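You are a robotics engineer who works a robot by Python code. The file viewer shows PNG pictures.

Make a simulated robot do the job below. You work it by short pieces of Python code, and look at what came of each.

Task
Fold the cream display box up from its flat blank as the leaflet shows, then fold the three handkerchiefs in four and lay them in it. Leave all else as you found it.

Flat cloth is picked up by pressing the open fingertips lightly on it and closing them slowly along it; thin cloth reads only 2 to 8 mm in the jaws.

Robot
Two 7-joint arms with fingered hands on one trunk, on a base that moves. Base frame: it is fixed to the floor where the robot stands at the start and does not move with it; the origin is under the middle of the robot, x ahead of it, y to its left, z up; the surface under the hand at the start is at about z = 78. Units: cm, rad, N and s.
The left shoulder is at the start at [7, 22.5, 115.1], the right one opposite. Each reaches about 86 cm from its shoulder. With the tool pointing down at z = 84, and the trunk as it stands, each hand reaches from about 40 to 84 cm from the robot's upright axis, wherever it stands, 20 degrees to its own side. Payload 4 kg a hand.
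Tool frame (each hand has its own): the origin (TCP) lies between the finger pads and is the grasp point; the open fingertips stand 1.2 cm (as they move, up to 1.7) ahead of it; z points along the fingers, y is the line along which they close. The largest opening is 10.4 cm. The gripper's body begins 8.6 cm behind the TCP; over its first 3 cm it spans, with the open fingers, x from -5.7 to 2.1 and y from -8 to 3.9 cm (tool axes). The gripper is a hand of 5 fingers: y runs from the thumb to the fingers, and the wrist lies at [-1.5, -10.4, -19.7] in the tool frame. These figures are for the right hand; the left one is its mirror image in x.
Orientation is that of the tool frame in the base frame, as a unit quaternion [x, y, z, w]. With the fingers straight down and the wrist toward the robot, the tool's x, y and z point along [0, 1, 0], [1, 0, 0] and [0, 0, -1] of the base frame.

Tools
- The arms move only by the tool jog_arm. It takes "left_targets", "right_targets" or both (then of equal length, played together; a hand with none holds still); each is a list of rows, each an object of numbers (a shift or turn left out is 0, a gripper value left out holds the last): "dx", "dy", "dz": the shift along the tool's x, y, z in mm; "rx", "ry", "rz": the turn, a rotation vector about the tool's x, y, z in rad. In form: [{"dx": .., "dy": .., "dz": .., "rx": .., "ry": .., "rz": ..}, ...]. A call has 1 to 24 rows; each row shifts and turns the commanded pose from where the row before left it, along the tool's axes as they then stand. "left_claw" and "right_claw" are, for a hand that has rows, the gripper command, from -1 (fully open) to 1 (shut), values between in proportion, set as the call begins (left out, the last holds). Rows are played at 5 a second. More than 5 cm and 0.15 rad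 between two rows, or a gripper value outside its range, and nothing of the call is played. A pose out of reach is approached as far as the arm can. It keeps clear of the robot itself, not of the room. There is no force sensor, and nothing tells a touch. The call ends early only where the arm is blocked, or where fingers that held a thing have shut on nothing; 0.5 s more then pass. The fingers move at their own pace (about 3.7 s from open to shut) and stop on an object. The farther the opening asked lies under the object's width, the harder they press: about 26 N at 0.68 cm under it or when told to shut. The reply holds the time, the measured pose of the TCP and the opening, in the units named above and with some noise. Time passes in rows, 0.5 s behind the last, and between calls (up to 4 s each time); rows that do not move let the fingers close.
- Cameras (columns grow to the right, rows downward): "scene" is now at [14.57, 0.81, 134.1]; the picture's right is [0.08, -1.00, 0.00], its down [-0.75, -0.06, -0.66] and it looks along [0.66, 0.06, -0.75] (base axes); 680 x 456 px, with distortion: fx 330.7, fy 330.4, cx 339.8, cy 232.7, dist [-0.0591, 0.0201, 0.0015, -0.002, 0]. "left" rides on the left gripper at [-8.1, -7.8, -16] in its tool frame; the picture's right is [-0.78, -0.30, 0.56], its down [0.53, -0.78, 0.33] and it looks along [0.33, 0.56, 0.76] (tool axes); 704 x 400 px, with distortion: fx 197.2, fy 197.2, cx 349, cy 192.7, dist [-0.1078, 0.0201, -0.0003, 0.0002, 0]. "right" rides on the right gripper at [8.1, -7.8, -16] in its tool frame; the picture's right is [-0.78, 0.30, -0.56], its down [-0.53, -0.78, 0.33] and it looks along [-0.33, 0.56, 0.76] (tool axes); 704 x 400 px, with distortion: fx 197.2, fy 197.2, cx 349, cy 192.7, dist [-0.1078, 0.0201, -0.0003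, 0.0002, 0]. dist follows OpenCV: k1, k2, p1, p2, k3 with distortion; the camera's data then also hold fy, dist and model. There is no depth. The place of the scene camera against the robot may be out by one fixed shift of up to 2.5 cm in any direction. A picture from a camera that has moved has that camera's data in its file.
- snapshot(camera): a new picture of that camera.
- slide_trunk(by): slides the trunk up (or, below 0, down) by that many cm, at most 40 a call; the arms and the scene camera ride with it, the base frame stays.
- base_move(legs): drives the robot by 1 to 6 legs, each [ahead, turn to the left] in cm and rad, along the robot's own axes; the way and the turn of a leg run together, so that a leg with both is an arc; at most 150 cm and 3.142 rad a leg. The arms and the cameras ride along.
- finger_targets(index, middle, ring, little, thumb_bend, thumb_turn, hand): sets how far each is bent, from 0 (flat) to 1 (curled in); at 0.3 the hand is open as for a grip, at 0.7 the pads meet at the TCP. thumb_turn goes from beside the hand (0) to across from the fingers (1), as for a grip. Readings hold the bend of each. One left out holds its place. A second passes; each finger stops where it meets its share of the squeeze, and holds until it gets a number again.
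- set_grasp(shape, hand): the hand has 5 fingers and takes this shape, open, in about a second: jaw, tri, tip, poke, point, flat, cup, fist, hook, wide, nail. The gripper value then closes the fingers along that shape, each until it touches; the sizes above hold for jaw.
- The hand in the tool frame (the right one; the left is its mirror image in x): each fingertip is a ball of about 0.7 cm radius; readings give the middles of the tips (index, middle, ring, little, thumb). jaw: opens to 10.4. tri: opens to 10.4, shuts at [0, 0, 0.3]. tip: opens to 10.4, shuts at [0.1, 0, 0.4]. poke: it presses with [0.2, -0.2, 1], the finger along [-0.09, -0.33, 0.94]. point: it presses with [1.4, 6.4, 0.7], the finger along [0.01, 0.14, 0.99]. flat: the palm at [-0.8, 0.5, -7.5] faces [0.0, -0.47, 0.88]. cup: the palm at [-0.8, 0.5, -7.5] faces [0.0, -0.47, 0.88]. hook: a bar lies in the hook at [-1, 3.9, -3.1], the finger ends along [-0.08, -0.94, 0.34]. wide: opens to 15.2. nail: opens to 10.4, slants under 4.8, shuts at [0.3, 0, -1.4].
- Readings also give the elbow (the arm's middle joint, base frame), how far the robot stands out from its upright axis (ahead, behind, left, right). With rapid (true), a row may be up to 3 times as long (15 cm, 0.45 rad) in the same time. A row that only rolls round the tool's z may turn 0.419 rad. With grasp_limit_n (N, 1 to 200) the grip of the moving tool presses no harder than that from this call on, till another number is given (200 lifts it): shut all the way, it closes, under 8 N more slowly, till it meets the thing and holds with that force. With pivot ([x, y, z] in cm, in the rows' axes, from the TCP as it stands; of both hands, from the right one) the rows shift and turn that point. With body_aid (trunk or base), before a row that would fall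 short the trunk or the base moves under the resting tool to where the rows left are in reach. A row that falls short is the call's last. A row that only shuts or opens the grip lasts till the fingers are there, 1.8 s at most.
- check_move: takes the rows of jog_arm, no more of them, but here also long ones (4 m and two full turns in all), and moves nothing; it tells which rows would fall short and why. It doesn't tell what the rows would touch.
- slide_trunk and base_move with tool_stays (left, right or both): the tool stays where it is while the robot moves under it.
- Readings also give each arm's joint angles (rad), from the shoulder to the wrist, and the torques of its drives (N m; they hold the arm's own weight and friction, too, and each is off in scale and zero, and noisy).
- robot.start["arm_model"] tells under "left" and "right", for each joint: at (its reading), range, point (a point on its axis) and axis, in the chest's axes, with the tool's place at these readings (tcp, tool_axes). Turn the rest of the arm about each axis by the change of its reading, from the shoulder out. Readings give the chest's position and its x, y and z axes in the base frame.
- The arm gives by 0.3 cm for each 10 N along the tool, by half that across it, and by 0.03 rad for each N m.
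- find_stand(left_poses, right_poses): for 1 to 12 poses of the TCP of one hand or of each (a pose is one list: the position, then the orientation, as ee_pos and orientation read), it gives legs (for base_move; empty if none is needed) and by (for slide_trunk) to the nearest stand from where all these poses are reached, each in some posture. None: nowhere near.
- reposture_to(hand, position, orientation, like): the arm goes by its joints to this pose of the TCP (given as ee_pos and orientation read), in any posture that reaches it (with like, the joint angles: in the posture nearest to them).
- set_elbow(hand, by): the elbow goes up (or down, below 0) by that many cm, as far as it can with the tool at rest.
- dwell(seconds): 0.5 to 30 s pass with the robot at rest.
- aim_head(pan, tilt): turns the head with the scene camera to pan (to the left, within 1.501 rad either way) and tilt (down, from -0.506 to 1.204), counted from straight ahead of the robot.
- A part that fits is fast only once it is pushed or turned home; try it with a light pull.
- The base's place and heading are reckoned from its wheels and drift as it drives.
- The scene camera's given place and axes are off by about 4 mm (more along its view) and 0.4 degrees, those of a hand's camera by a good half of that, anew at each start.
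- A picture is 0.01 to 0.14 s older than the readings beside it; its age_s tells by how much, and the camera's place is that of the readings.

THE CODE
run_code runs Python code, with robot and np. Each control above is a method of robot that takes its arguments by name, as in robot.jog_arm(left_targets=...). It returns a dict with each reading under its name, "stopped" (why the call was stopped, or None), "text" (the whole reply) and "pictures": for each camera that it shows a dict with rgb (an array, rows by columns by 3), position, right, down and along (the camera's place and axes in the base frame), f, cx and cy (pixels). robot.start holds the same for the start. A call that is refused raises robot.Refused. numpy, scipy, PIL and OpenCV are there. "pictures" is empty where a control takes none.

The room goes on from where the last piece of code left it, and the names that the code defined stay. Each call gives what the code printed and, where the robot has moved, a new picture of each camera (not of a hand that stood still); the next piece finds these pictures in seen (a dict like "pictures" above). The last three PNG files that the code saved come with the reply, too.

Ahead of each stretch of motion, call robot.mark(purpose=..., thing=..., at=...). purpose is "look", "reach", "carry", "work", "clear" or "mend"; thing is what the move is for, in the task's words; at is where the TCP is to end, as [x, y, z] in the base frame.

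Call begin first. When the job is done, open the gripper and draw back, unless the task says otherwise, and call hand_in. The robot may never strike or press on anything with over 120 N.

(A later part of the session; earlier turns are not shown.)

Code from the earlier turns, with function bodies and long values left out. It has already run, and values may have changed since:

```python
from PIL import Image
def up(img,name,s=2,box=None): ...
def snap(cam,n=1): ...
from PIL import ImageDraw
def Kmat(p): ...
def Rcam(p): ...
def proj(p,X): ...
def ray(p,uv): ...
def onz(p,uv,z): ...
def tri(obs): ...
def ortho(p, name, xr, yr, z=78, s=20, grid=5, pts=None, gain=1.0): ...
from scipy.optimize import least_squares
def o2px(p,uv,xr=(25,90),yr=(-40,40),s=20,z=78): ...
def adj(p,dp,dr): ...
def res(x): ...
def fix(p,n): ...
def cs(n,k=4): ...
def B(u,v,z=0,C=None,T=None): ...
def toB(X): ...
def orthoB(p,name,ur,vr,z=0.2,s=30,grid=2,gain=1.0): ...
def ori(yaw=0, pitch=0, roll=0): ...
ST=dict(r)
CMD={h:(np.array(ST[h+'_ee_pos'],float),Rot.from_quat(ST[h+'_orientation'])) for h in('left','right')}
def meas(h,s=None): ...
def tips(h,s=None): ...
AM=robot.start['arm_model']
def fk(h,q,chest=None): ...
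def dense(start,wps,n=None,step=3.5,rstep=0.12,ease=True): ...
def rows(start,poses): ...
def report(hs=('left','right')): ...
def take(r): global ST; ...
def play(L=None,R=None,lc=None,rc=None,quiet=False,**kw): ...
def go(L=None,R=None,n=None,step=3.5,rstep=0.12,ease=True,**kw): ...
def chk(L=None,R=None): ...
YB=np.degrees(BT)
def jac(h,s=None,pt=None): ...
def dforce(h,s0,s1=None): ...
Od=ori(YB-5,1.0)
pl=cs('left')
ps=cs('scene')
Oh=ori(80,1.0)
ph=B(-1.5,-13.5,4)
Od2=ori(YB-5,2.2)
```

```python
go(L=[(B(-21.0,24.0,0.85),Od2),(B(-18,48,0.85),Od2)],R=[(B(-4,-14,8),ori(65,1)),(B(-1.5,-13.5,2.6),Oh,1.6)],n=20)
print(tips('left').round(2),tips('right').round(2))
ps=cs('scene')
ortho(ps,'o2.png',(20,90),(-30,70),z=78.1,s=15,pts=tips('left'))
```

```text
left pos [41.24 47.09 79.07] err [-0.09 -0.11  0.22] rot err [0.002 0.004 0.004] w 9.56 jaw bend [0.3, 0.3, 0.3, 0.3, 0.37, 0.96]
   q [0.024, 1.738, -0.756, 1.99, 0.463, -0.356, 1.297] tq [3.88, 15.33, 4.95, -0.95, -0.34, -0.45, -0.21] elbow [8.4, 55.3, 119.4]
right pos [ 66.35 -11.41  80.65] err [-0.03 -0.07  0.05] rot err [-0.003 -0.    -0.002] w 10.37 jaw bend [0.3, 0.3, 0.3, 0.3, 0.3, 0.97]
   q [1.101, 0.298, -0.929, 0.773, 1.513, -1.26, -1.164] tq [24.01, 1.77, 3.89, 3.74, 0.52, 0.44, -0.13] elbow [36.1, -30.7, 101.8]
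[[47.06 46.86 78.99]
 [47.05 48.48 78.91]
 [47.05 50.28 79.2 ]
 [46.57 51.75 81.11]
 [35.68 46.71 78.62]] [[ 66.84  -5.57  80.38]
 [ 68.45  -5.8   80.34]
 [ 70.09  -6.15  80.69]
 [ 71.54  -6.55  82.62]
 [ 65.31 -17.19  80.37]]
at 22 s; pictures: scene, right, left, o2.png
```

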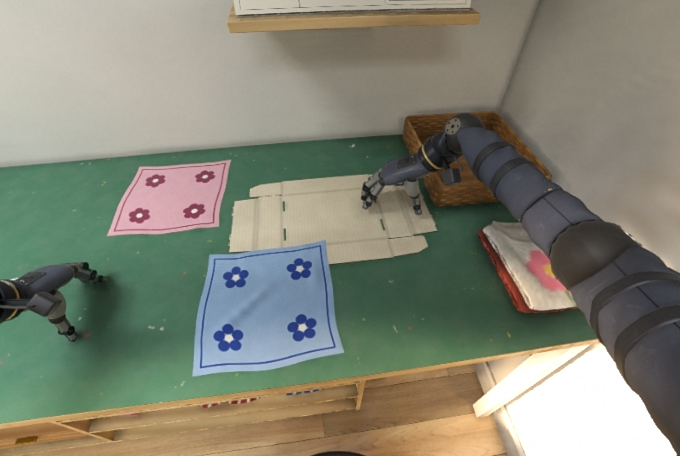

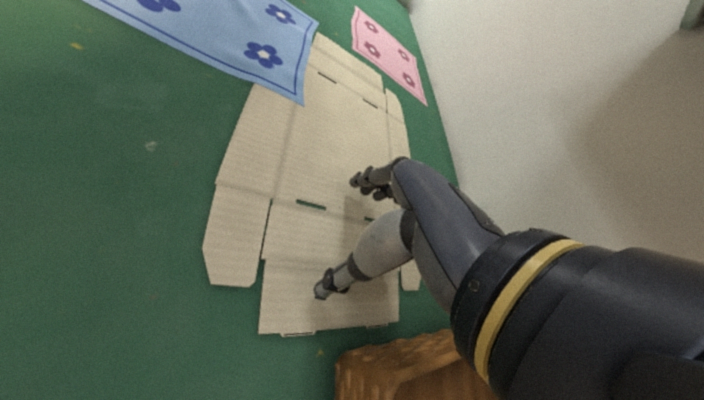

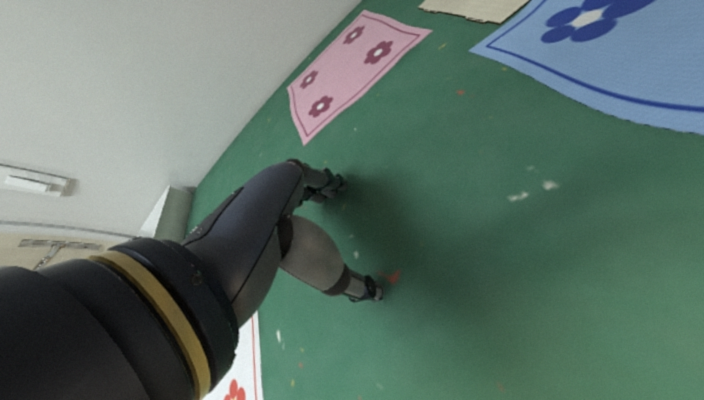

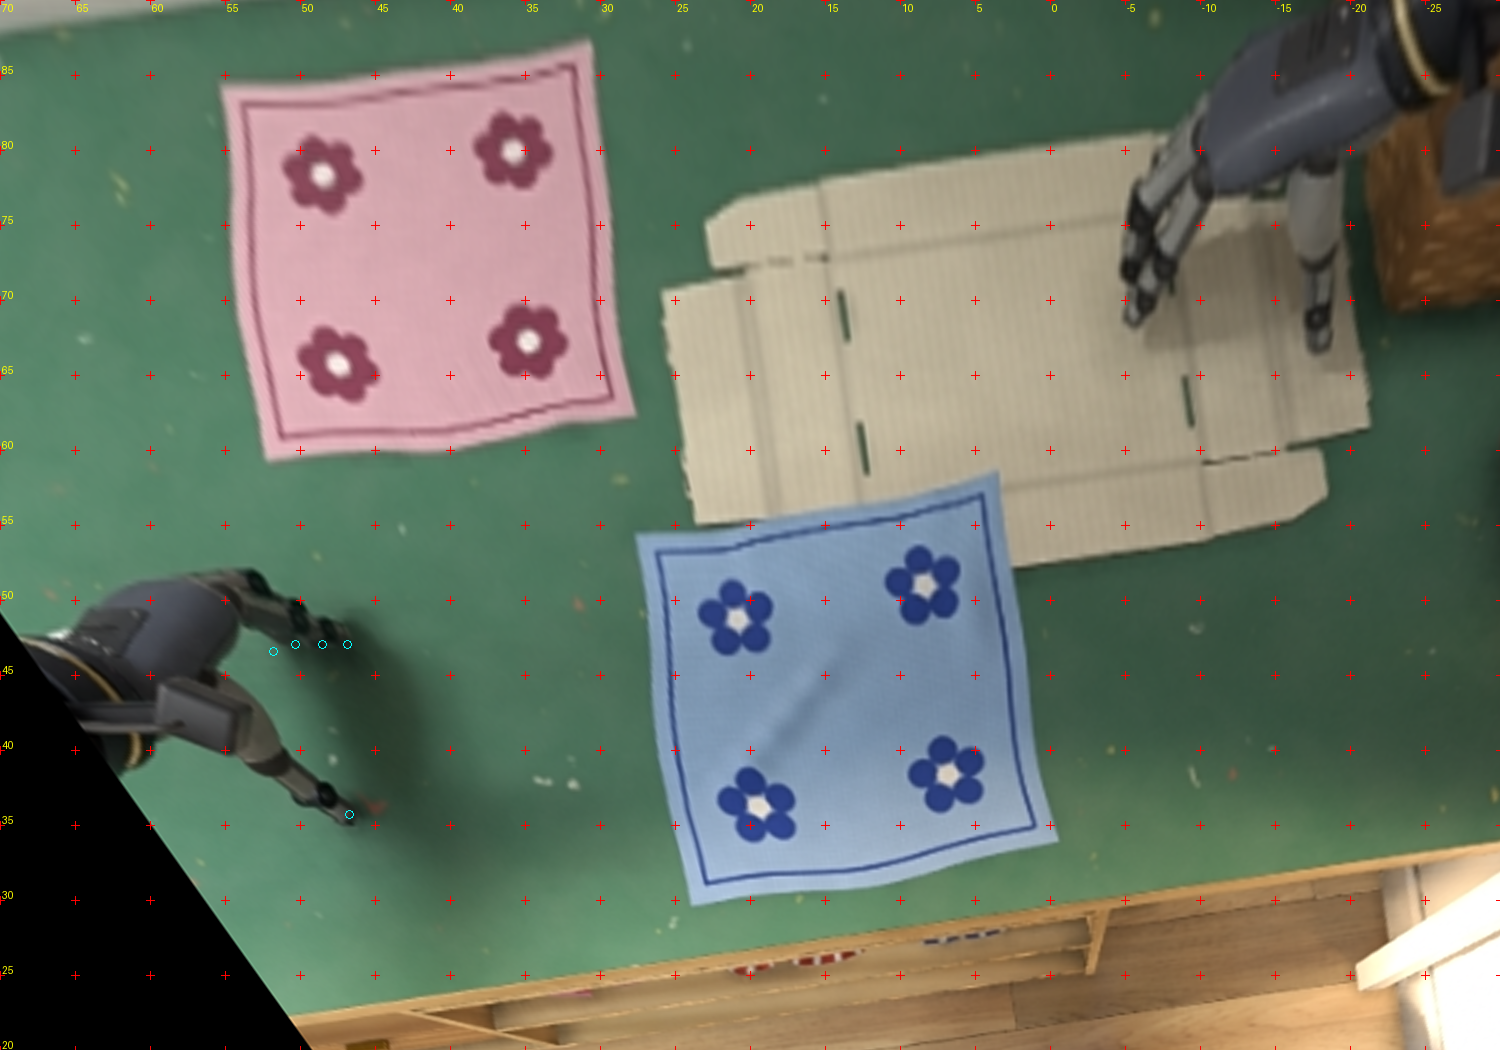

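```python
Od3=ori(3,-3.0)
def tcp_for(h,O,tip_pos,tip_local): return np.array(tip_pos,float)-O.apply(tip_local)
MID_L=np.array([1.04,5.87,0.36])
pa=tcp_for('left',Od3,[44.3,22.3,78.60],MID_L)
print(pa, chk(L=[(pa+[0,0,3],Od3),(pa,Od3),(pa+[0,27,0],Od3)])['text'])
robot.mark(purpose="mend",thing="blue handkerchief, take it again",at=pa.tolist())
c=CMD['left'][0]
go(L=[(c+[0,-1.5,3],Od2),(pa+[0,3,4],Od3),(pa+[0,0,1.3],Od3,1.5),(pa,Od3,3)])
print(tips('left').round(2))
robot.mark(purpose="carry",thing="blue handkerchief, off the blank",at=(pa+[0,27,0]).tolist())
go(L=[(pa+[0,12,0],Od3)],step=1.6)
print(tips('left').round(2))
ortho(cs('scene'),'o2.png',(20,90),(-30,70),z=78.1,s=15,pts=tips('left'))
```

```text
[38.51932275 20.9556203  79.2667187 ] every row is in reach
left fingertips at the last pose, as now bent (base frame): [[44.3, 47.7, 78.7], [44.3, 49.4, 78.6], [44.4, 51.1, 79.0], [44.1, 52.6, 80.9], [32.9, 47.6, 79.5]]
left pos [38.53 20.96 79.45] err [0.01 0.   0.18] rot err [ 0.005 -0.013  0.003] w 10.18 jaw bend [0.3, 0.3, 0.3, 0.3, 0.32, 0.97]
   q [0.243, 0.946, -0.768, 2.405, 0.288, -1.48, 1.122] tq [5.2, 7.22, 3.85, 4.01, -0.18, 0.22, 0.19] elbow [13.3, 48.5, 95.7]
[[44.33 20.7  78.94]
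 [44.31 22.32 78.86]
 [44.35 24.13 79.14]
 [44.01 25.6  81.08]
 [32.54 20.67 79.51]]
left pos [38.57 32.84 79.44] err [ 0.05 -0.12  0.17] rot err [ 0.001 -0.013 -0.009] w 9.91 jaw bend [0.3, 0.3, 0.3, 0.3, 0.33, 0.97]
   q [0.021, 1.452, -0.593, 2.323, 0.483, -0.944, 1.192] tq [4.4, 12.36, 4.79, 0.59, -0.04, -0.64, 0.08] elbow [8.8, 55.1, 110.1]
[[44.36 32.51 78.93]
 [44.37 34.14 78.85]
 [44.42 35.94 79.13]
 [44.1  37.43 81.06]
 [32.72 32.63 79.46]]
at 29 s; pictures: scene, left, o2.png
```

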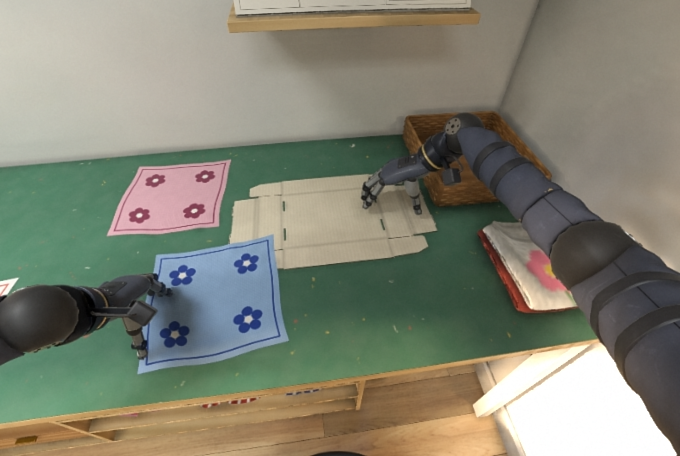

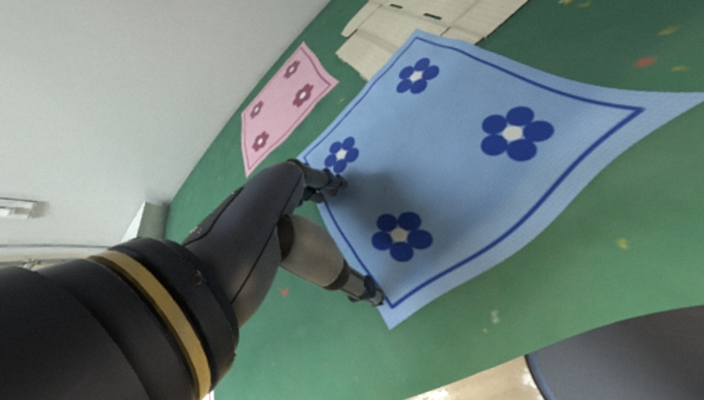

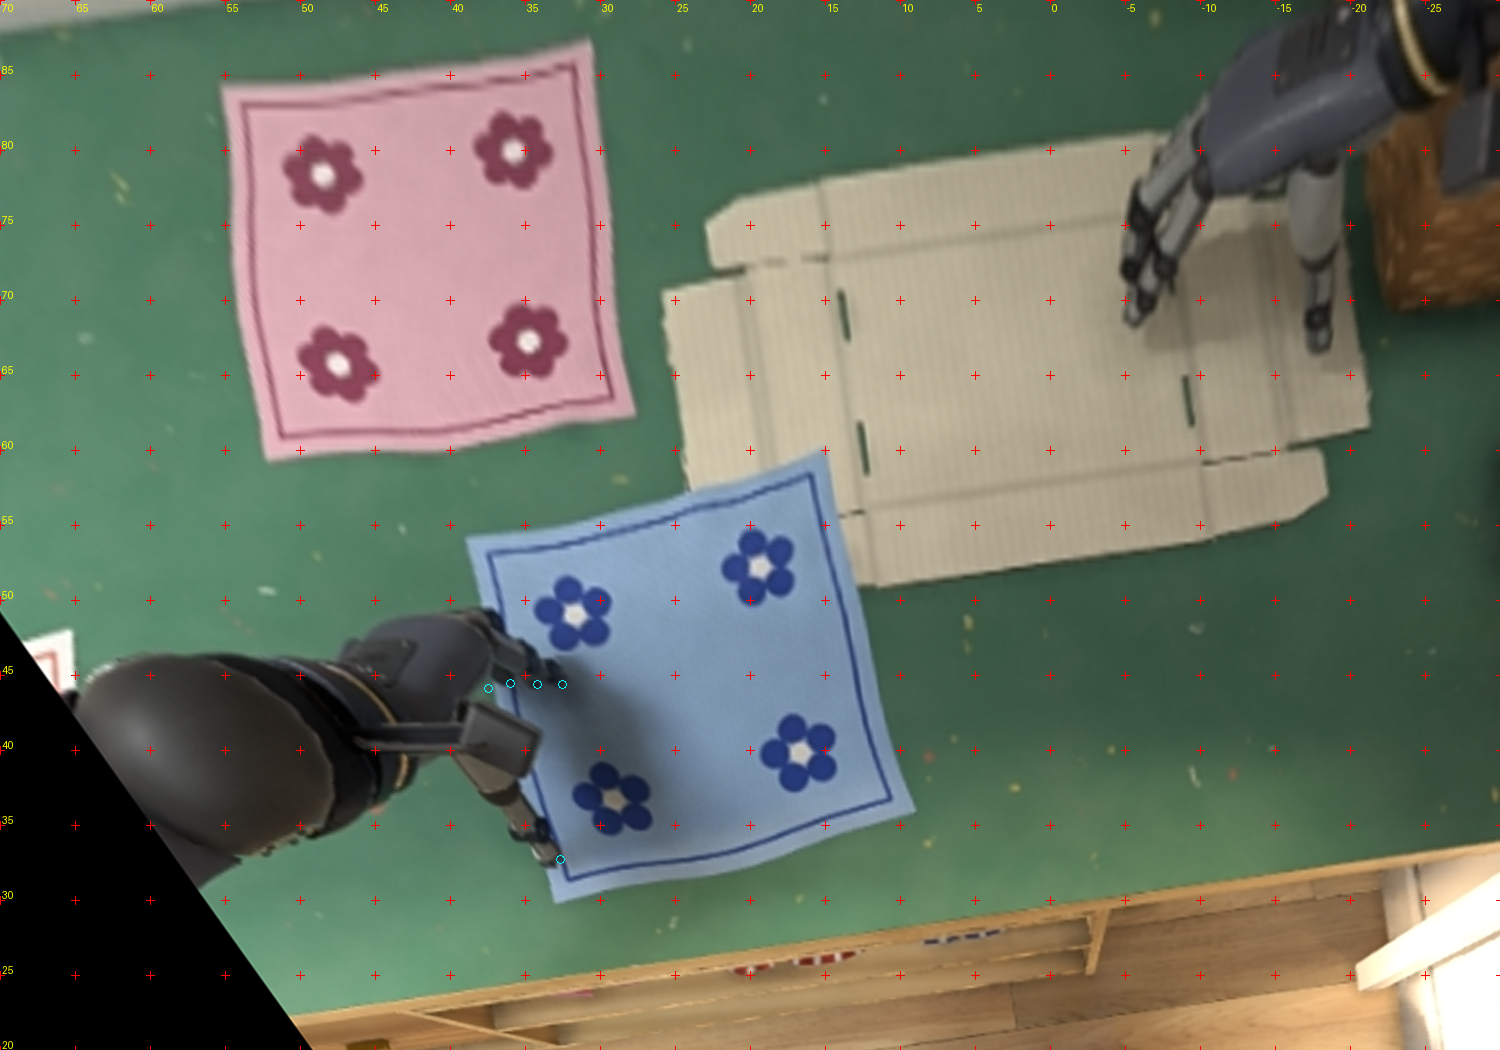

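```python
pb=pa+[-1.2,29,-0.03]
go(L=[(pb,Od3)],step=1.6)
s0=dict(ST)
Oh=ori(80,-0.5)
robot.mark(purpose="reach",thing="cream display box blank",at=B(-1.5,-13.5,0.9).tolist())
go(L=[(pb+[0,0,2.0],Od3)],R=[(B(-1.5,-13.5,0.9),Oh)],n=4)
print(tips('right').round(2),dforce('right',s0))
ortho(cs('scene'),'o2.png',(20,90),(-30,70),z=78.1,s=15,pts=tips('left'))
```

```text
left pos [37.4  49.82 79.45] err [ 0.08 -0.14  0.21] rot err [ 0.    -0.011 -0.008] w 9.91 jaw bend [0.3, 0.3, 0.3, 0.3, 0.33, 0.97]
   q [-0.019, 1.88, -0.833, 1.979, 0.489, -0.206, 1.333] tq [3.57, 15.61, 3.91, -1.97, 0.15, -0.52, 0.08] elbow [8.5, 54.4, 123.7]
left pos [37.21 49.99 81.3 ] err [-0.11  0.03  0.06] rot err [ 0.001 -0.001 -0.001] w 9.91 jaw bend [0.3, 0.3, 0.3, 0.3, 0.33, 0.97]
   q [-0.037, 1.95, -0.813, 2.007, 0.538, -0.185, 1.337] tq [4.98, 15.64, 5.6, -0.83, 0.07, 0.33, 0.13] elbow [8.8, 53.7, 125.9]
right pos [ 66.46 -11.31  79.34] err [0.08 0.03 0.44] rot err [ 0.016 -0.004 -0.006] w 10.29 jaw bend [0.3, 0.3, 0.3, 0.3, 0.3, 0.97]
   q [1.096, 0.276, -0.927, 0.721, 1.508, -1.244, -1.197] tq [18.57, 1.67, 1.83, 2.57, -0.24, 0.36, -0.24] elbow [36.2, -29.9, 101.5]
[[ 66.97  -5.48  79.04]
 [ 68.61  -5.67  79.06]
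 [ 70.22  -6.07  79.35]
 [ 71.67  -6.46  81.28]
 [ 65.4  -17.09  79.09]] [ 0.1 -0.9  8.5]
at 34 s; pictures: scene, right, left, o2.png
```

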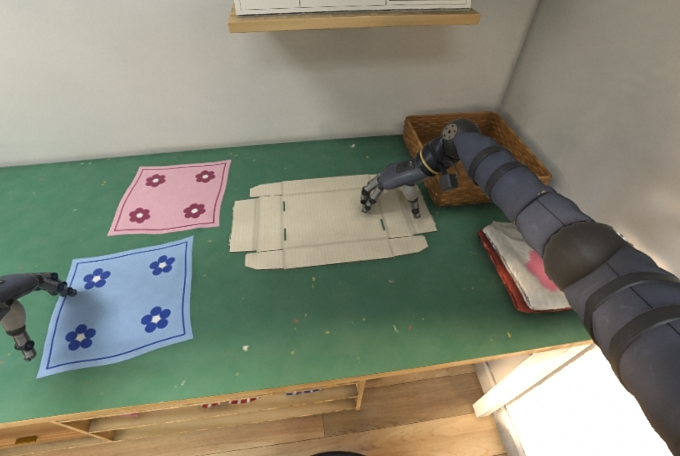

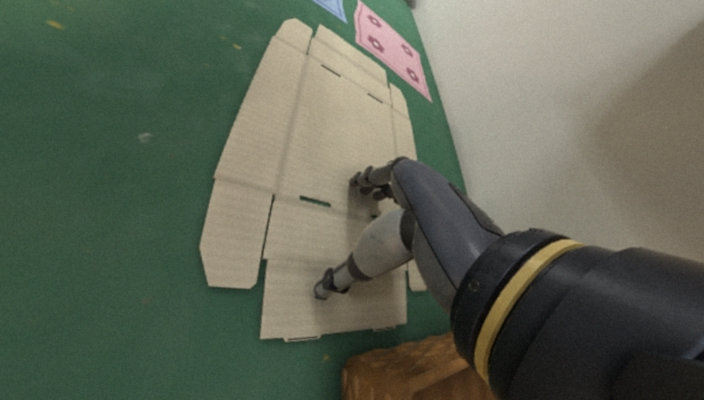

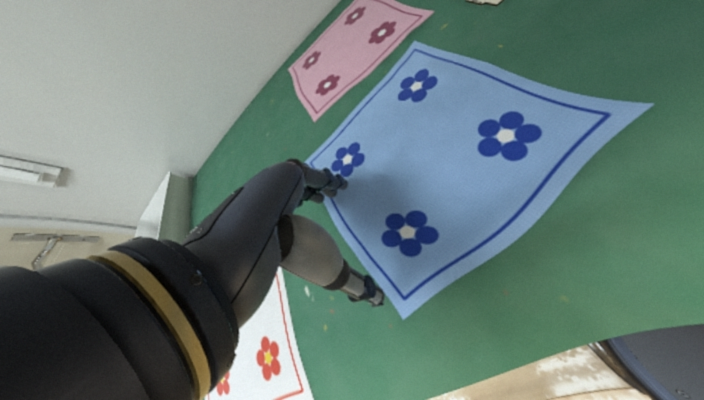

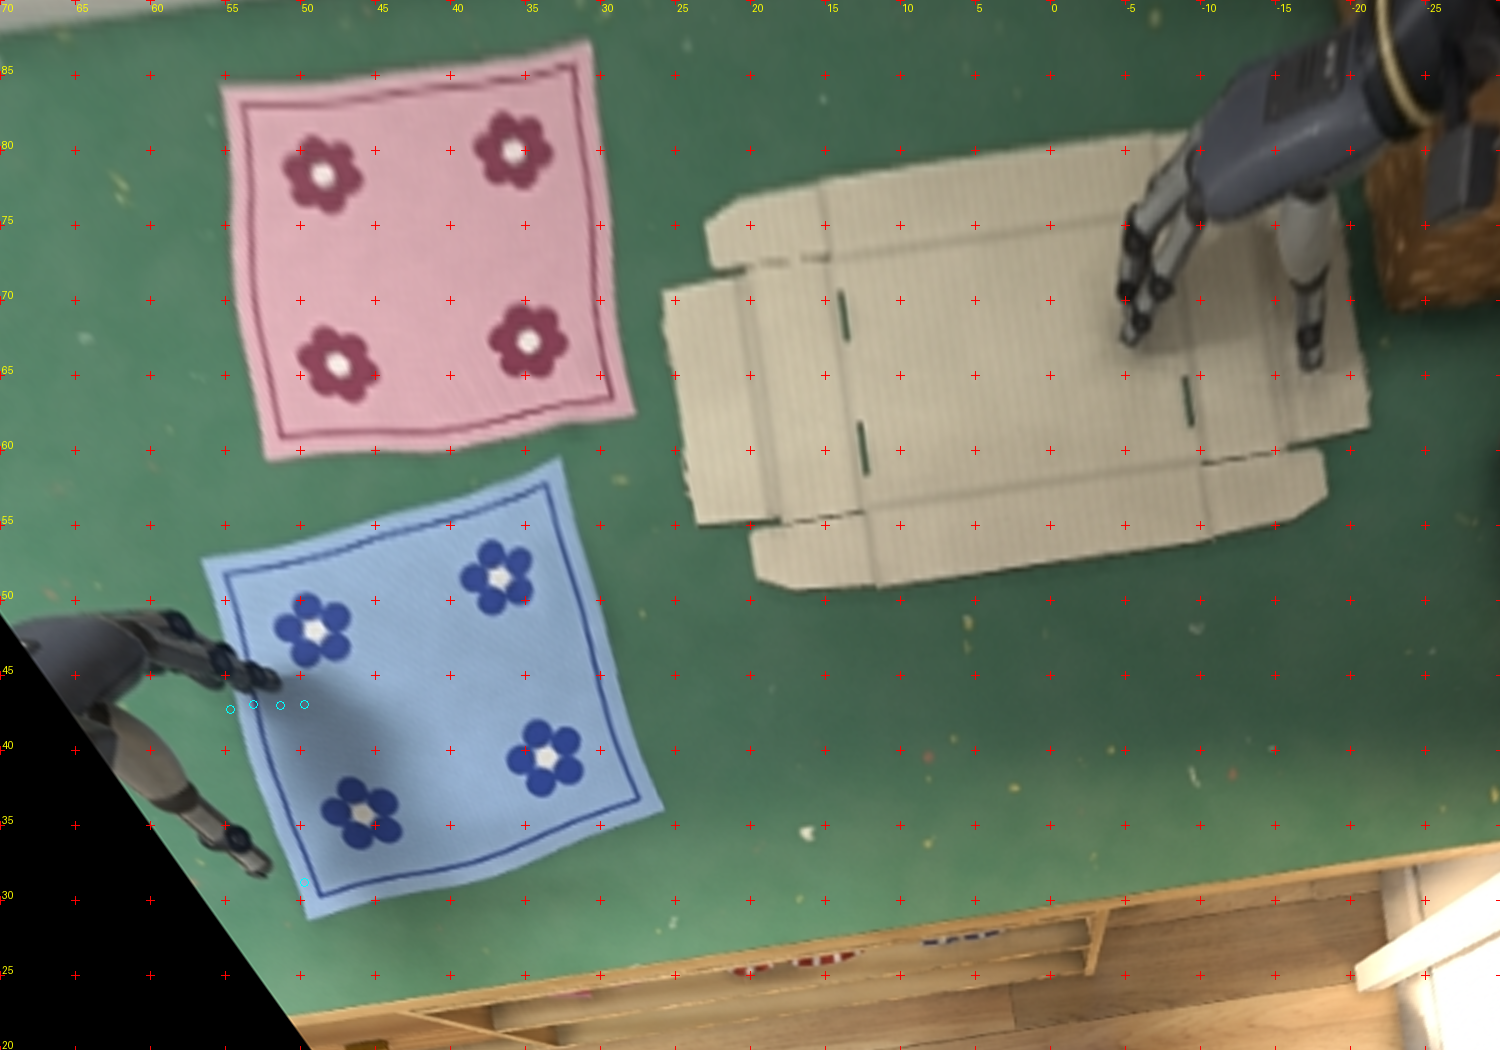

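```python
robot.mark(purpose="reach",thing="near long wall of the box",at=[40,4,84])
take(robot.set_grasp(shape='nail',hand='left')); print(ST['left_fingertips'],ST['left_bend'],ST['left_width'])
ph=B(-14.5,-16,0.95)
robot.mark(purpose="carry",thing="cream display box blank, nearer",at=ph.tolist())
c=CMD['left'][0]
go(L=[(c+[1,-4,5],Od3),(np.array([42,14,87.]),ori(0,5))],R=[(ph,Oh)],n=14,lc=0.45)
print(ST['left_fingertips'],tips('right').round(2))
pr=cs('right');ps=cs('scene');pl=cs('left')
ortho(ps,'o2.png',(20,90),(-35,65),z=78.2,s=15,pts=tips('right'))
```

```text
[[-0.12, 5.77, 0.37], [0.92, -0.25, -4.53], [2.56, -0.76, -5.18], [3.84, -0.87, -5.6], [0.0, -6.04, 0.19]] [0.31, 0.92, 0.93, 0.92, 0.33, 0.97] 10.31
left pos [41.94 14.03 86.97] err [-0.06  0.03 -0.03] rot err [-0.001  0.004 -0.001] w 2.83 nail bend [0.71, 0.93, 0.95, 0.96, 0.5, 1.0]
   q [-1.159, 2.557, 0.712, 2.445, 0.546, -1.229, 2.18] tq [12.25, 0.8, 4.69, 0.73, -0.58, -0.32, 0.11] elbow [33.5, 39.6, 125.0]
right pos [ 54.04 -15.53  79.36] err [0.18 0.12 0.41] rot err [ 0.014 -0.006 -0.006] w 10.34 jaw bend [0.3, 0.3, 0.3, 0.3, 0.3, 0.97]
   q [0.829, 0.702, -0.93, 1.51, 1.501, -1.175, -0.866] tq [14.22, 5.61, 3.42, 1.81, -0.29, -0.44, -0.24] elbow [27.2, -42.6, 98.2]
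[[-0.28, 2.11, -1.42], [0.92, -0.43, -4.77], [2.45, -0.71, -5.53], [3.65, -0.74, -6.08], [-0.19, -2.13, -1.5]] [[ 54.56  -9.7   79.05]
 [ 56.23  -9.88  78.95]
 [ 57.8  -10.29  79.37]
 [ 59.25 -10.68  81.3 ]
 [ 52.93 -21.42  79.14]]
at 38 s; pictures: scene, right, left, o2.png
```

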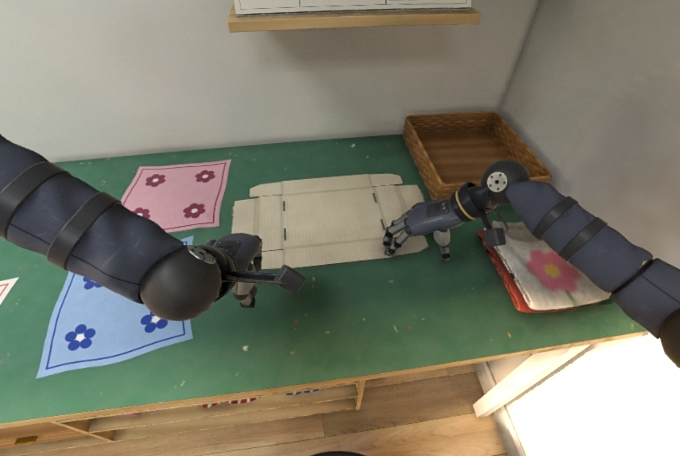

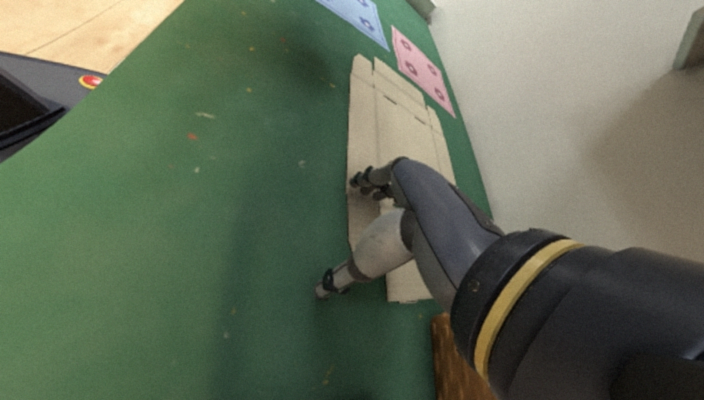

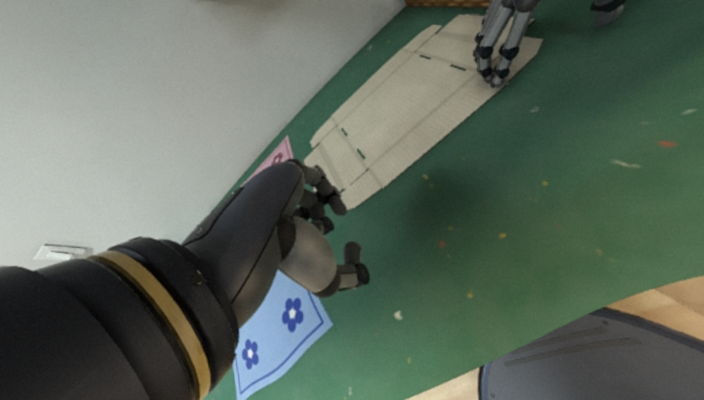

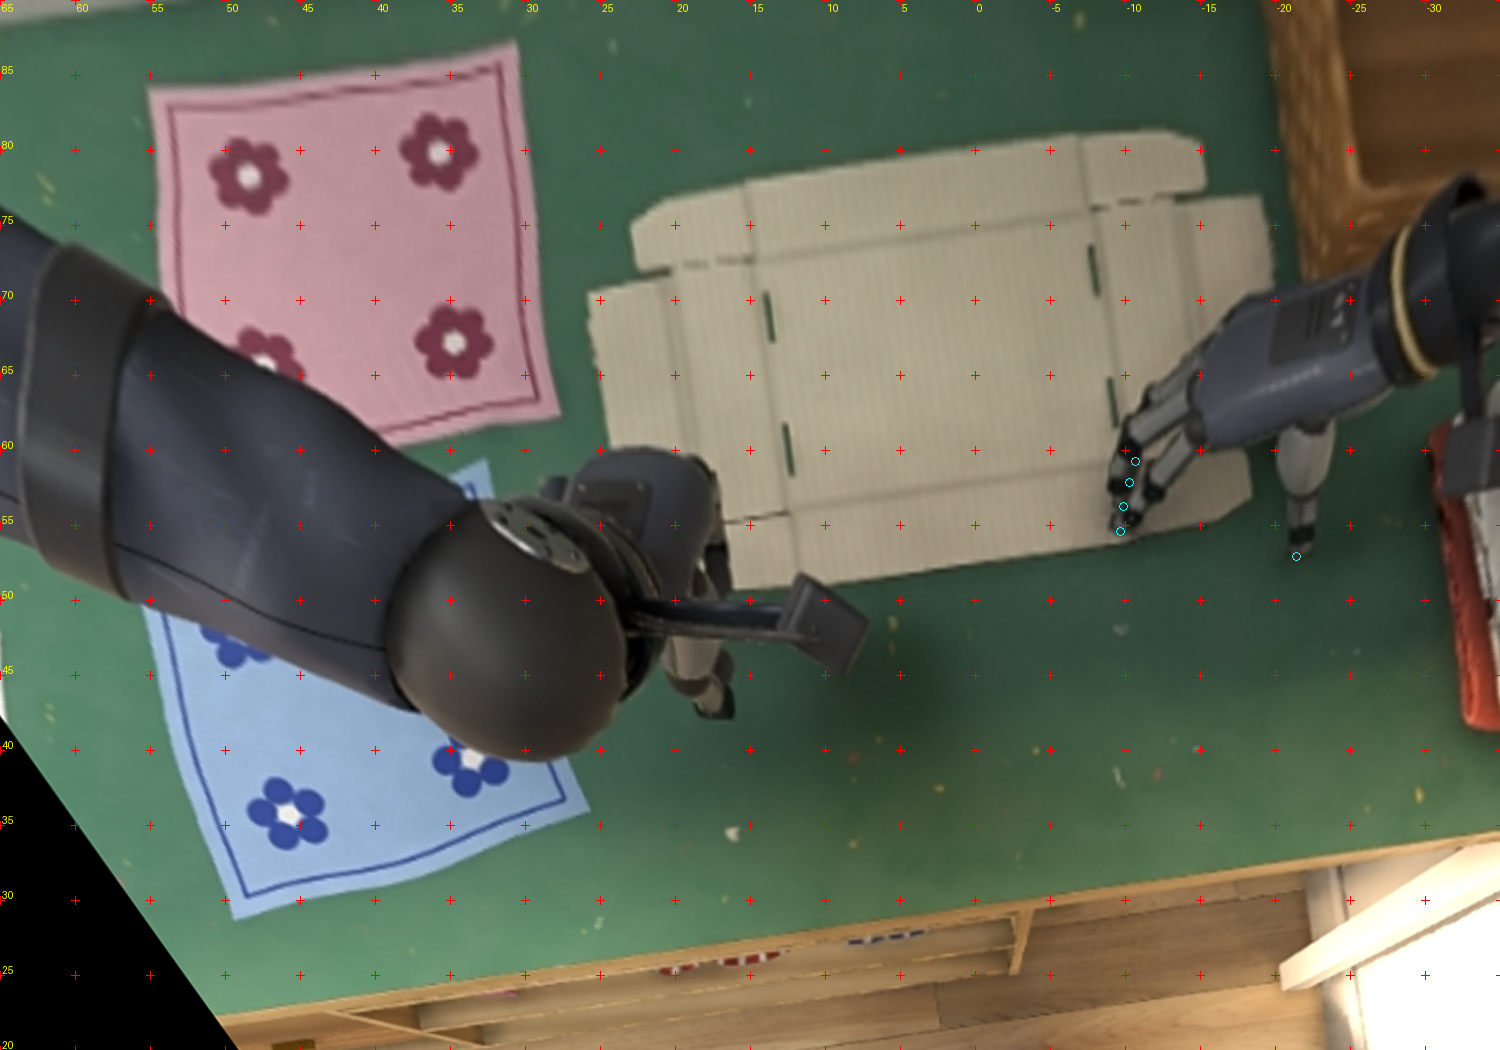

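```python
pl=cs('left',10); ps=cs('scene',10)
def crop(p,box,s,pts=None,gain=1.0):
    im=Image.fromarray(np.clip(p['rgb']*gain,0,255).astype(np.uint8)).crop(box); im=im.resize((int(im.width*s),int(im.height*s)),Image.LANCZOS)
    if pts is not None:
        d=ImageDraw.Draw(im)
        for q in proj(p,pts):
            if np.isfinite(q).all():
                u=(q[0]+.5-box[0])*s;v=(q[1]+.5-box[1])*s; d.ellipse([u-3,v-3,u+3,v+3],outline=(255,0,0))
    return im
def side(ims,name):
    W=sum(i.width for i in ims);H=max(i.height for i in ims);o=Image.new('RGB',(W,H));x=0
    for i in ims:o.paste(i,(x,0));x+=i.width
    o.save(name)
side([crop(pl,(280,150,390,310),7,tips('left'),1.8),crop(pl,(455,0,555,100),8,tips('right'),1.8)],'f.png')
```

```text
at 38 s; pictures: f.png
```

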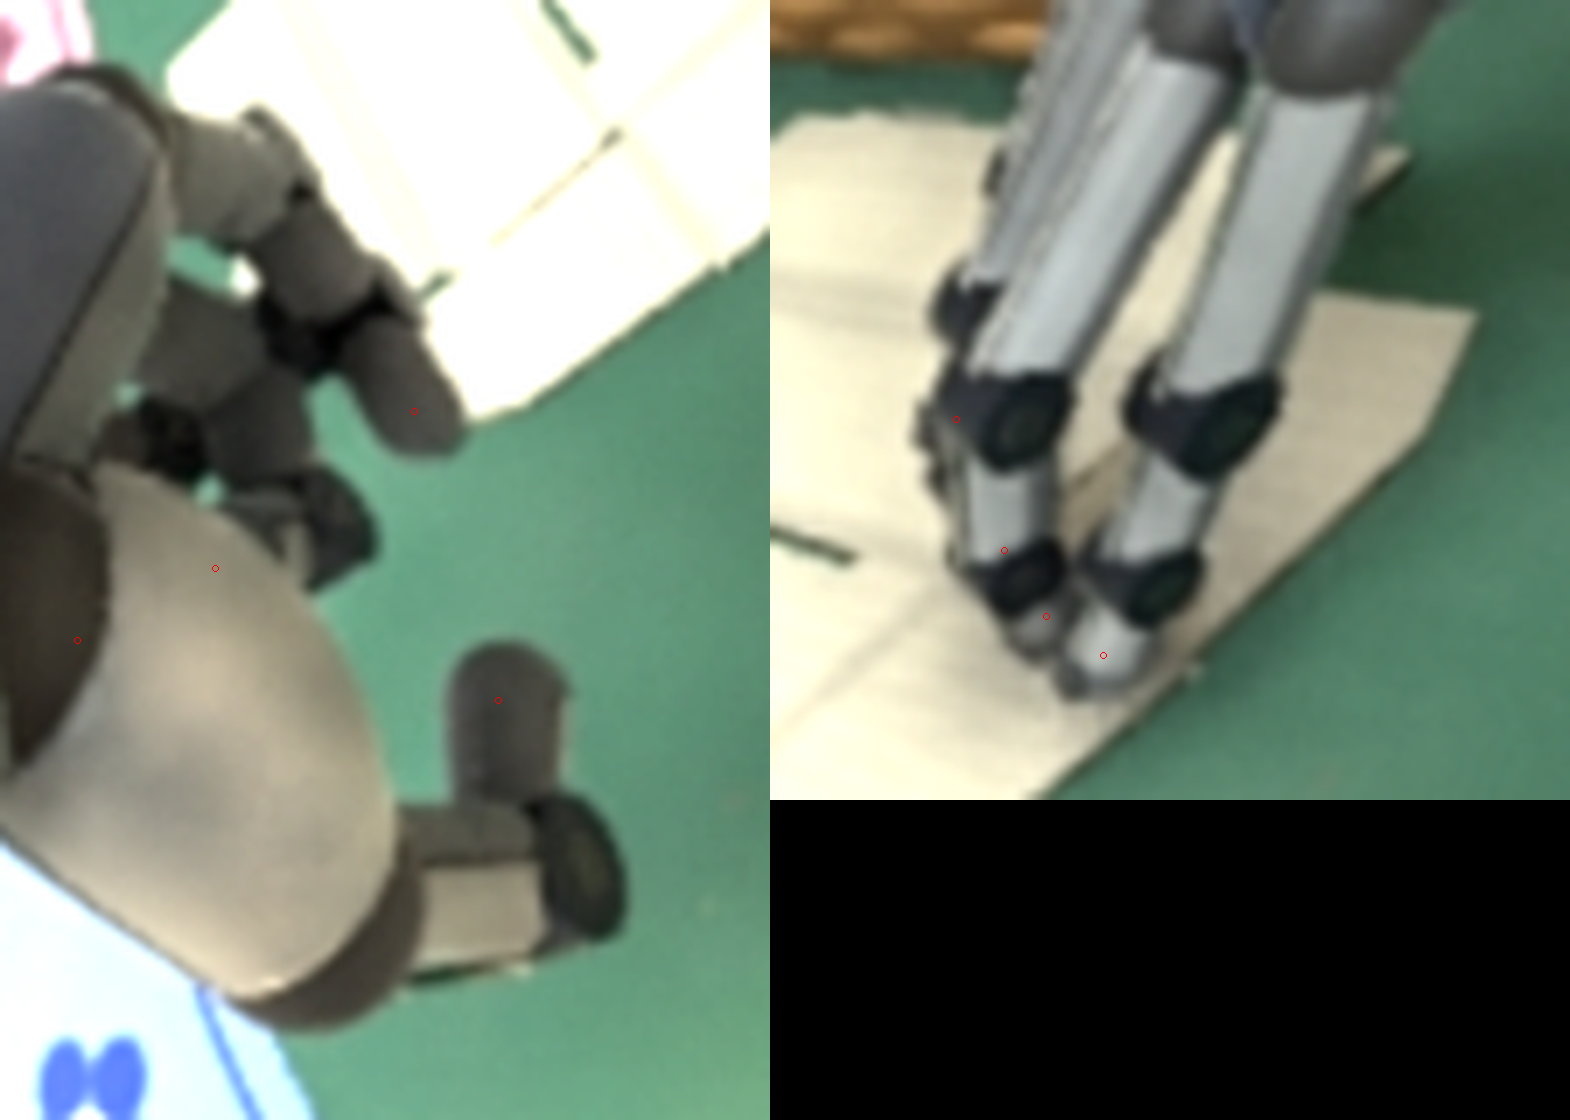

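```python
def intool(h,p,uv,xplane):
    P,R=meas(h); o=R.inv().apply(p['position']-P); d=R.inv().apply(ray(p,uv)[0]); t=(xplane-o[0])/d[0]; return (o+t*d).round(2)
def cpx(u,v,box=(280,150),s=7): return (box[0]+u/s-.5,box[1]+v/s-.5)
for n,uv,xp in [('th tip',(497,700),-.19),('th apex',(503,640),-.19),('th nail',(572,690),-.19),('th dip',(520,860),-.19),('th dip cap',(585,865),-.9),('ix tip',(415,411),-.28),('ix apex',(445,455),-.28),('ix nail',(468,420),-.28),('ix dip',(355,320),-.28),('ix pip',(265,190),-.28)]:
    print(n,intool('left',pl,cpx(*uv),xp))
def ik(h,p,R,q0,w=0.02,chest=None):
    lo,hi=np.array(AM[h]['range']).T
    def f(q):
        a,b,_,_=fk(h,q,chest); return np.r_[(a-p),(b*R.inv()).as_rotvec()*30,(q-q0)*w]
    s=least_squares(f,np.clip(q0,lo+.021,hi-.021),bounds=(lo+.02,hi-.02))
    a,b,P,_=fk(h,s.x,chest); return s.x.round(2),round(float(np.linalg.norm(s.fun[:6])),2),P[3].round(1),P[5].round(1)
qL0=np.array(robot.start['left_joint angles']); qR0=np.array(robot.start['right_joint angles'])
for O in [ori(8,0),ori(8,20),ori(8,-15),ori(-20,10)]:
    print(ik('left',B(-13,4,0),O,qL0),ik('left',B(-13,4,0),O,np.array(ST['left_joint angles'])))
```

```text
th tip [-0.19 -2.13 -1.54]
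th apex [-0.19 -1.22 -0.91]
th nail [-0.19 -1.74  0.48]
th dip [-0.19 -4.12 -2.16]
th dip cap [-0.9  -4.46 -2.09]
ix tip [-0.28  2.12 -1.41]
ix apex [-0.28  1.53 -0.98]
ix nail [-0.28  2.45  0.04]
ix dip [-0.28  3.37 -2.24]
ix pip [-0.28  5.12 -3.54]
(array([ 0.61,  0.28, -0.96,  1.79,  0.09, -1.62,  1.09]), 0.0, array([26.4, 30. , 89.4]), array([42. ,  4.4, 97.7])) (array([-1.13,  2.55,  0.69,  2.12,  0.74, -0.81,  2.05]), 13.37, array([ 33. ,  40. , 125.6]), array([ 39.9,  17.3, 105.6]))
(array([ 0.5 ,  0.33, -1.1 ,  1.88, -0.34, -1.49,  1.25]), 0.0, array([23.2, 31.4, 87.7]), array([35.9,  3.5, 93. ])) (array([-1.13,  2.55,  0.62,  2.23,  0.34, -1.  ,  2.3 ]), 15.42, array([ 33. ,  40.1, 125.5]), array([ 36.5,  17.9, 104.1]))
(array([ 0.7 ,  0.23, -0.88,  1.64,  0.36, -1.71,  1.01]), 0.0, array([28.9, 28.6, 91.1]), array([47.4,  5.1, 99.8])) (array([-1.13,  2.55,  0.72,  2.03,  1.12, -0.72,  1.77]), 13.09, array([ 33. ,  39.9, 125.7]), array([ 42.8,  17.6, 106.5]))
(array([ 0.51,  0.45, -0.91,  1.91,  0.19, -1.18,  0.69]), 0.0, array([22.8, 35.4, 89.1]), array([40.1, 10.5, 95.6])) (array([-1.13,  2.55,  0.58,  2.13,  0.22, -0.61,  2.05]), 10.95, array([ 33. ,  40.1, 125.5]), array([ 39.3,  19.4, 103.2]))
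at 38 s; pictures: none, as the robot has not moved
```

```python
def sync(hs=('left','right')):
    for h in hs: CMD[h]=meas(h)
robot.mark(purpose="reach",thing="near long wall of the box",at=B(-13.2,7,9).tolist())
take(robot.slide_trunk(by=10)); 
for h in CMD: CMD[h]=(CMD[h][0]+[0,0,10],CMD[h][1])
report()
On=ori(-2,0)
pt=B(-13.2,7,9)
q,e,el,wr=ik('left',pt,On,qL0); print(q,e,el,wr)
qa=np.array(ST['left_joint angles'])
for s in np.linspace(0,1,7):
    a,b,P,_=fk('left',qa+(q-qa)*s); print(a.round(1),P[3].round(1),P[5].round(1))
```

```text
left pos [41.97 14.   96.89] err [-0.03  0.   -0.11] rot err [-0.003  0.005 -0.002] w 2.83 nail bend [0.71, 0.93, 0.95, 0.96, 0.5, 1.0]
   q [-1.161, 2.559, 0.71, 2.443, 0.543, -1.229, 2.182] tq [12.26, 0.73, 5.36, 1.0, -0.41, -0.38, 0.07] elbow [33.5, 39.6, 135.0]
right pos [ 53.89 -15.67  88.87] err [ 0.03 -0.02 -0.08] rot err [-0.001  0.003  0.   ] w 10.39 jaw bend [0.3, 0.3, 0.3, 0.3, 0.3, 0.97]
   q [0.836, 0.702, -0.951, 1.503, 1.499, -1.176, -0.866] tq [18.87, 5.68, 6.72, 3.79, 0.57, 0.5, -0.1] elbow [27.3, -42.5, 108.4]
[ 0.55  0.4  -0.91  1.87  0.18 -1.47  0.92] 0.0 [24.3 34.  99.4] [ 41.5   9.2 106.7]
[42.  14.  96.9] [ 33.6  39.6 135. ] [ 29.9  15.5 115.7]
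[ 48.8  32.5 101.9] [ 23.6  48.7 136.6] [ 34.3  26.4 117.8]
[ 46.6  46.5 101.9] [ 13.7  54.2 131.6] [ 34.1  35.8 117.2]
[42.8 50.5 95.2] [  8.   55.3 121.5] [ 33.2  39.7 112.2]
[43.2 43.2 86.5] [  8.6  51.9 110.1] [ 34.9  35.9 105.9]
[47.8 27.1 82.8] [ 15.1  44.4 101.7] [ 39.1  24.7 103.2]
[51.9  7.1 87.1] [24.3 33.9 99.4] [ 41.5   9.1 106.8]
at 40 s; pictures: scene, right, left
```

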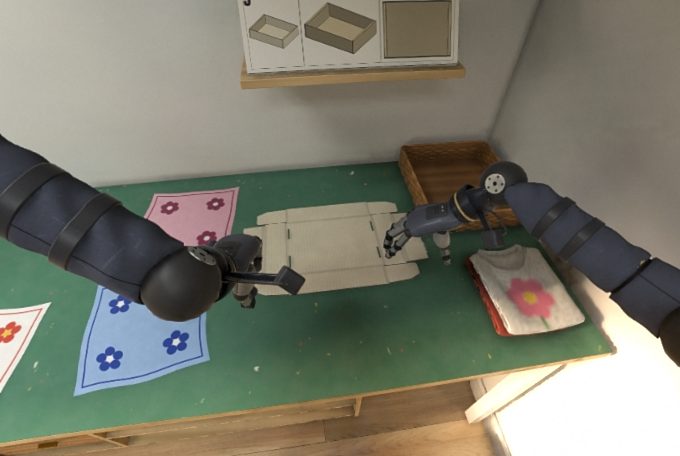

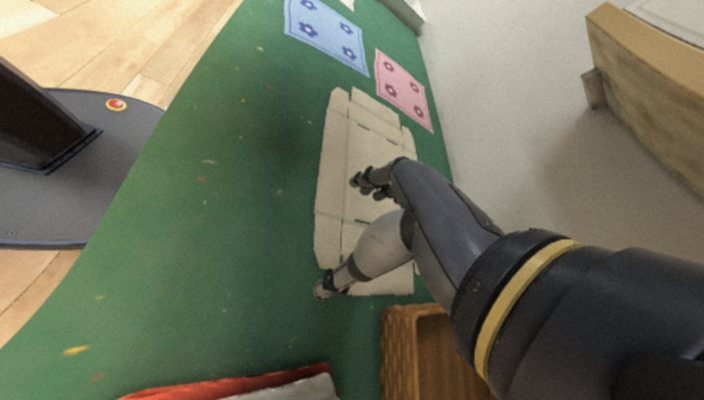

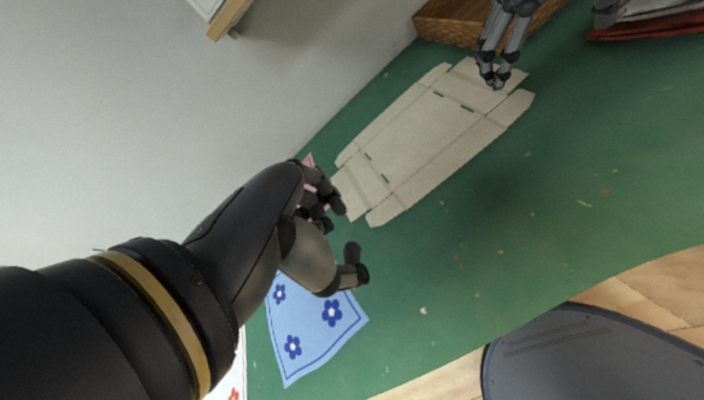

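```python
try:
    take(robot.reposture_to(hand='left',position=pt.tolist(),orientation=On.as_quat().tolist(),like=q.tolist()))
    CMD['left']=(pt,On); report()
except robot.Refused as e: print('refused',e)
```

```text
left pos [51.93  7.29 87.  ] err [ 0.04 -0.01  0.  ] rot err [0.001 0.004 0.001] w 2.83 nail bend [0.71, 0.93, 0.95, 0.96, 0.5, 1.0]
   q [0.536, 0.386, -0.887, 1.864, 0.169, -1.482, 0.895] tq [11.51, 0.42, 5.62, 5.99, -0.36, 0.64, 0.18] elbow [24.0, 33.5, 99.0]
right pos [ 53.86 -15.68  88.96] err [-0.   -0.03  0.01] rot err [0.001 0.001 0.   ] w 10.39 jaw bend [0.3, 0.3, 0.3, 0.3, 0.3, 0.97]
   q [0.836, 0.702, -0.951, 1.504, 1.499, -1.176, -0.864] tq [18.22, 5.1, 6.54, 3.0, 0.51, 0.61, -0.2] elbow [27.3, -42.6, 108.4]
at 45 s; pictures: scene, left
```

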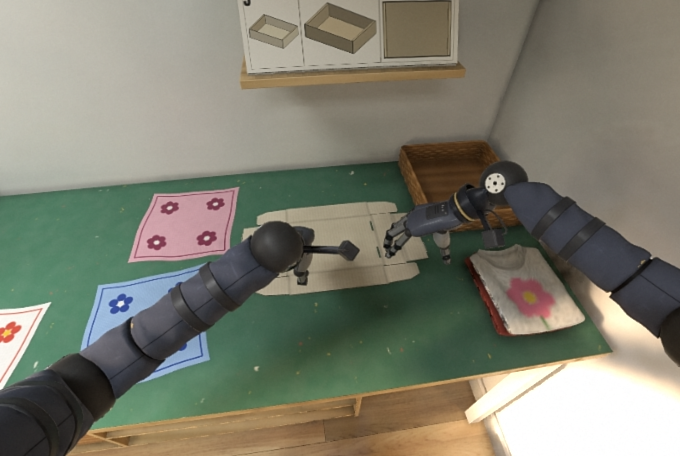

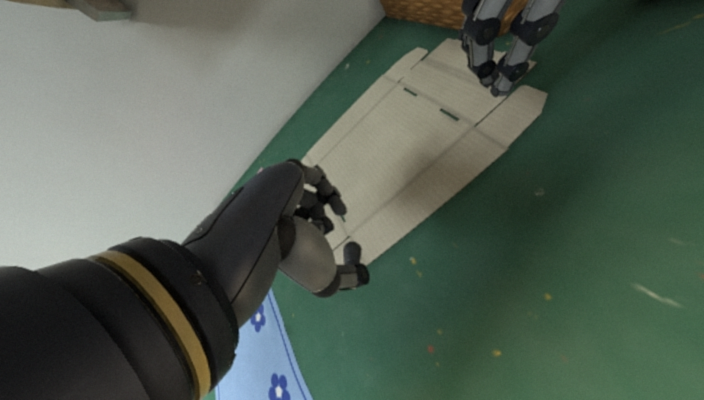

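```python
def TP(O,tip_pos,loc,w=None):
    t=(np.array(tip_pos,float)-O.apply(loc),O)
    return t if w is None else t+(w,)
TH_L=np.array([-0.19,-2.13,-1.5])
On=ori(0,6)
Oh=ori(55,0)
print(ik('right',B(0,-10.5,0.9),Oh,np.array(ST['right_joint angles'])))
a=TP(On,B(-15.2,7,0.68),TH_L)
robot.mark(purpose="reach",thing="near long wall of the box",at=a[0].tolist())
go(L=[TP(On,B(-15.4,7,2.0),TH_L),a+(4,)],R=[(B(-3,-11.5,5),ori(58,0)),(B(0,-10.5,2.0),Oh,1.5),(B(0,-10.5,0.85),Oh,3)])
print([toB(t).round(2) for t in tips('left')],[toB(t).round(2) for t in tips('right')])
pl=cs('left',6);pr=cs('right',6)
side([crop(pl,(280,150,420,310),6,tips('left'),1.3)],'f.png')
```

```text
(array([ 0.96,  0.19, -1.01,  0.66,  1.35, -0.83, -0.81]), 0.0, array([ 34.4, -27.1, 107.2]), array([ 62.7, -17.6,  98.6]))
left pos [52.18  7.16 77.53] err [-0.01 -0.04  0.12] rot err [-0.001 -0.001 -0.003] w 2.89 nail bend [0.71, 0.93, 0.95, 0.96, 0.5, 1.0]
   q [0.389, 0.361, -0.948, 1.667, -0.099, -1.168, 1.028] tq [10.39, -0.22, 4.49, 5.56, -0.41, 0.43, 0.1] elbow [20.0, 32.7, 96.5]
right pos [67.49 -8.07 79.31] err [0.05 0.08 0.46] rot err [ 0.009 -0.011 -0.003] w 10.31 jaw bend [0.3, 0.31, 0.3, 0.3, 0.3, 0.97]
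   q [0.941, 0.188, -0.948, 0.674, 1.302, -0.84, -0.819] tq [19.81, 0.98, 2.11, 2.12, -0.3, 0.57, -0.19] elbow [34.1, -27.1, 106.8]
[array([-11.05,   6.27,   1.17]), array([-13.72,   7.87,   4.23]), array([-13.86,   9.44,   4.95]), array([-13.77,  10.64,   5.49]), array([-15.39,   6.99,   0.75])] [array([ 3.67, -5.81,  1.04]), array([ 4.98, -6.87,  0.95]), array([ 6.07, -8.08,  1.36]), array([ 7.06, -9.2 ,  3.3 ]), array([ -4.08, -14.76,   1.05])]
at 47 s; pictures: scene, right, left, f.png
```

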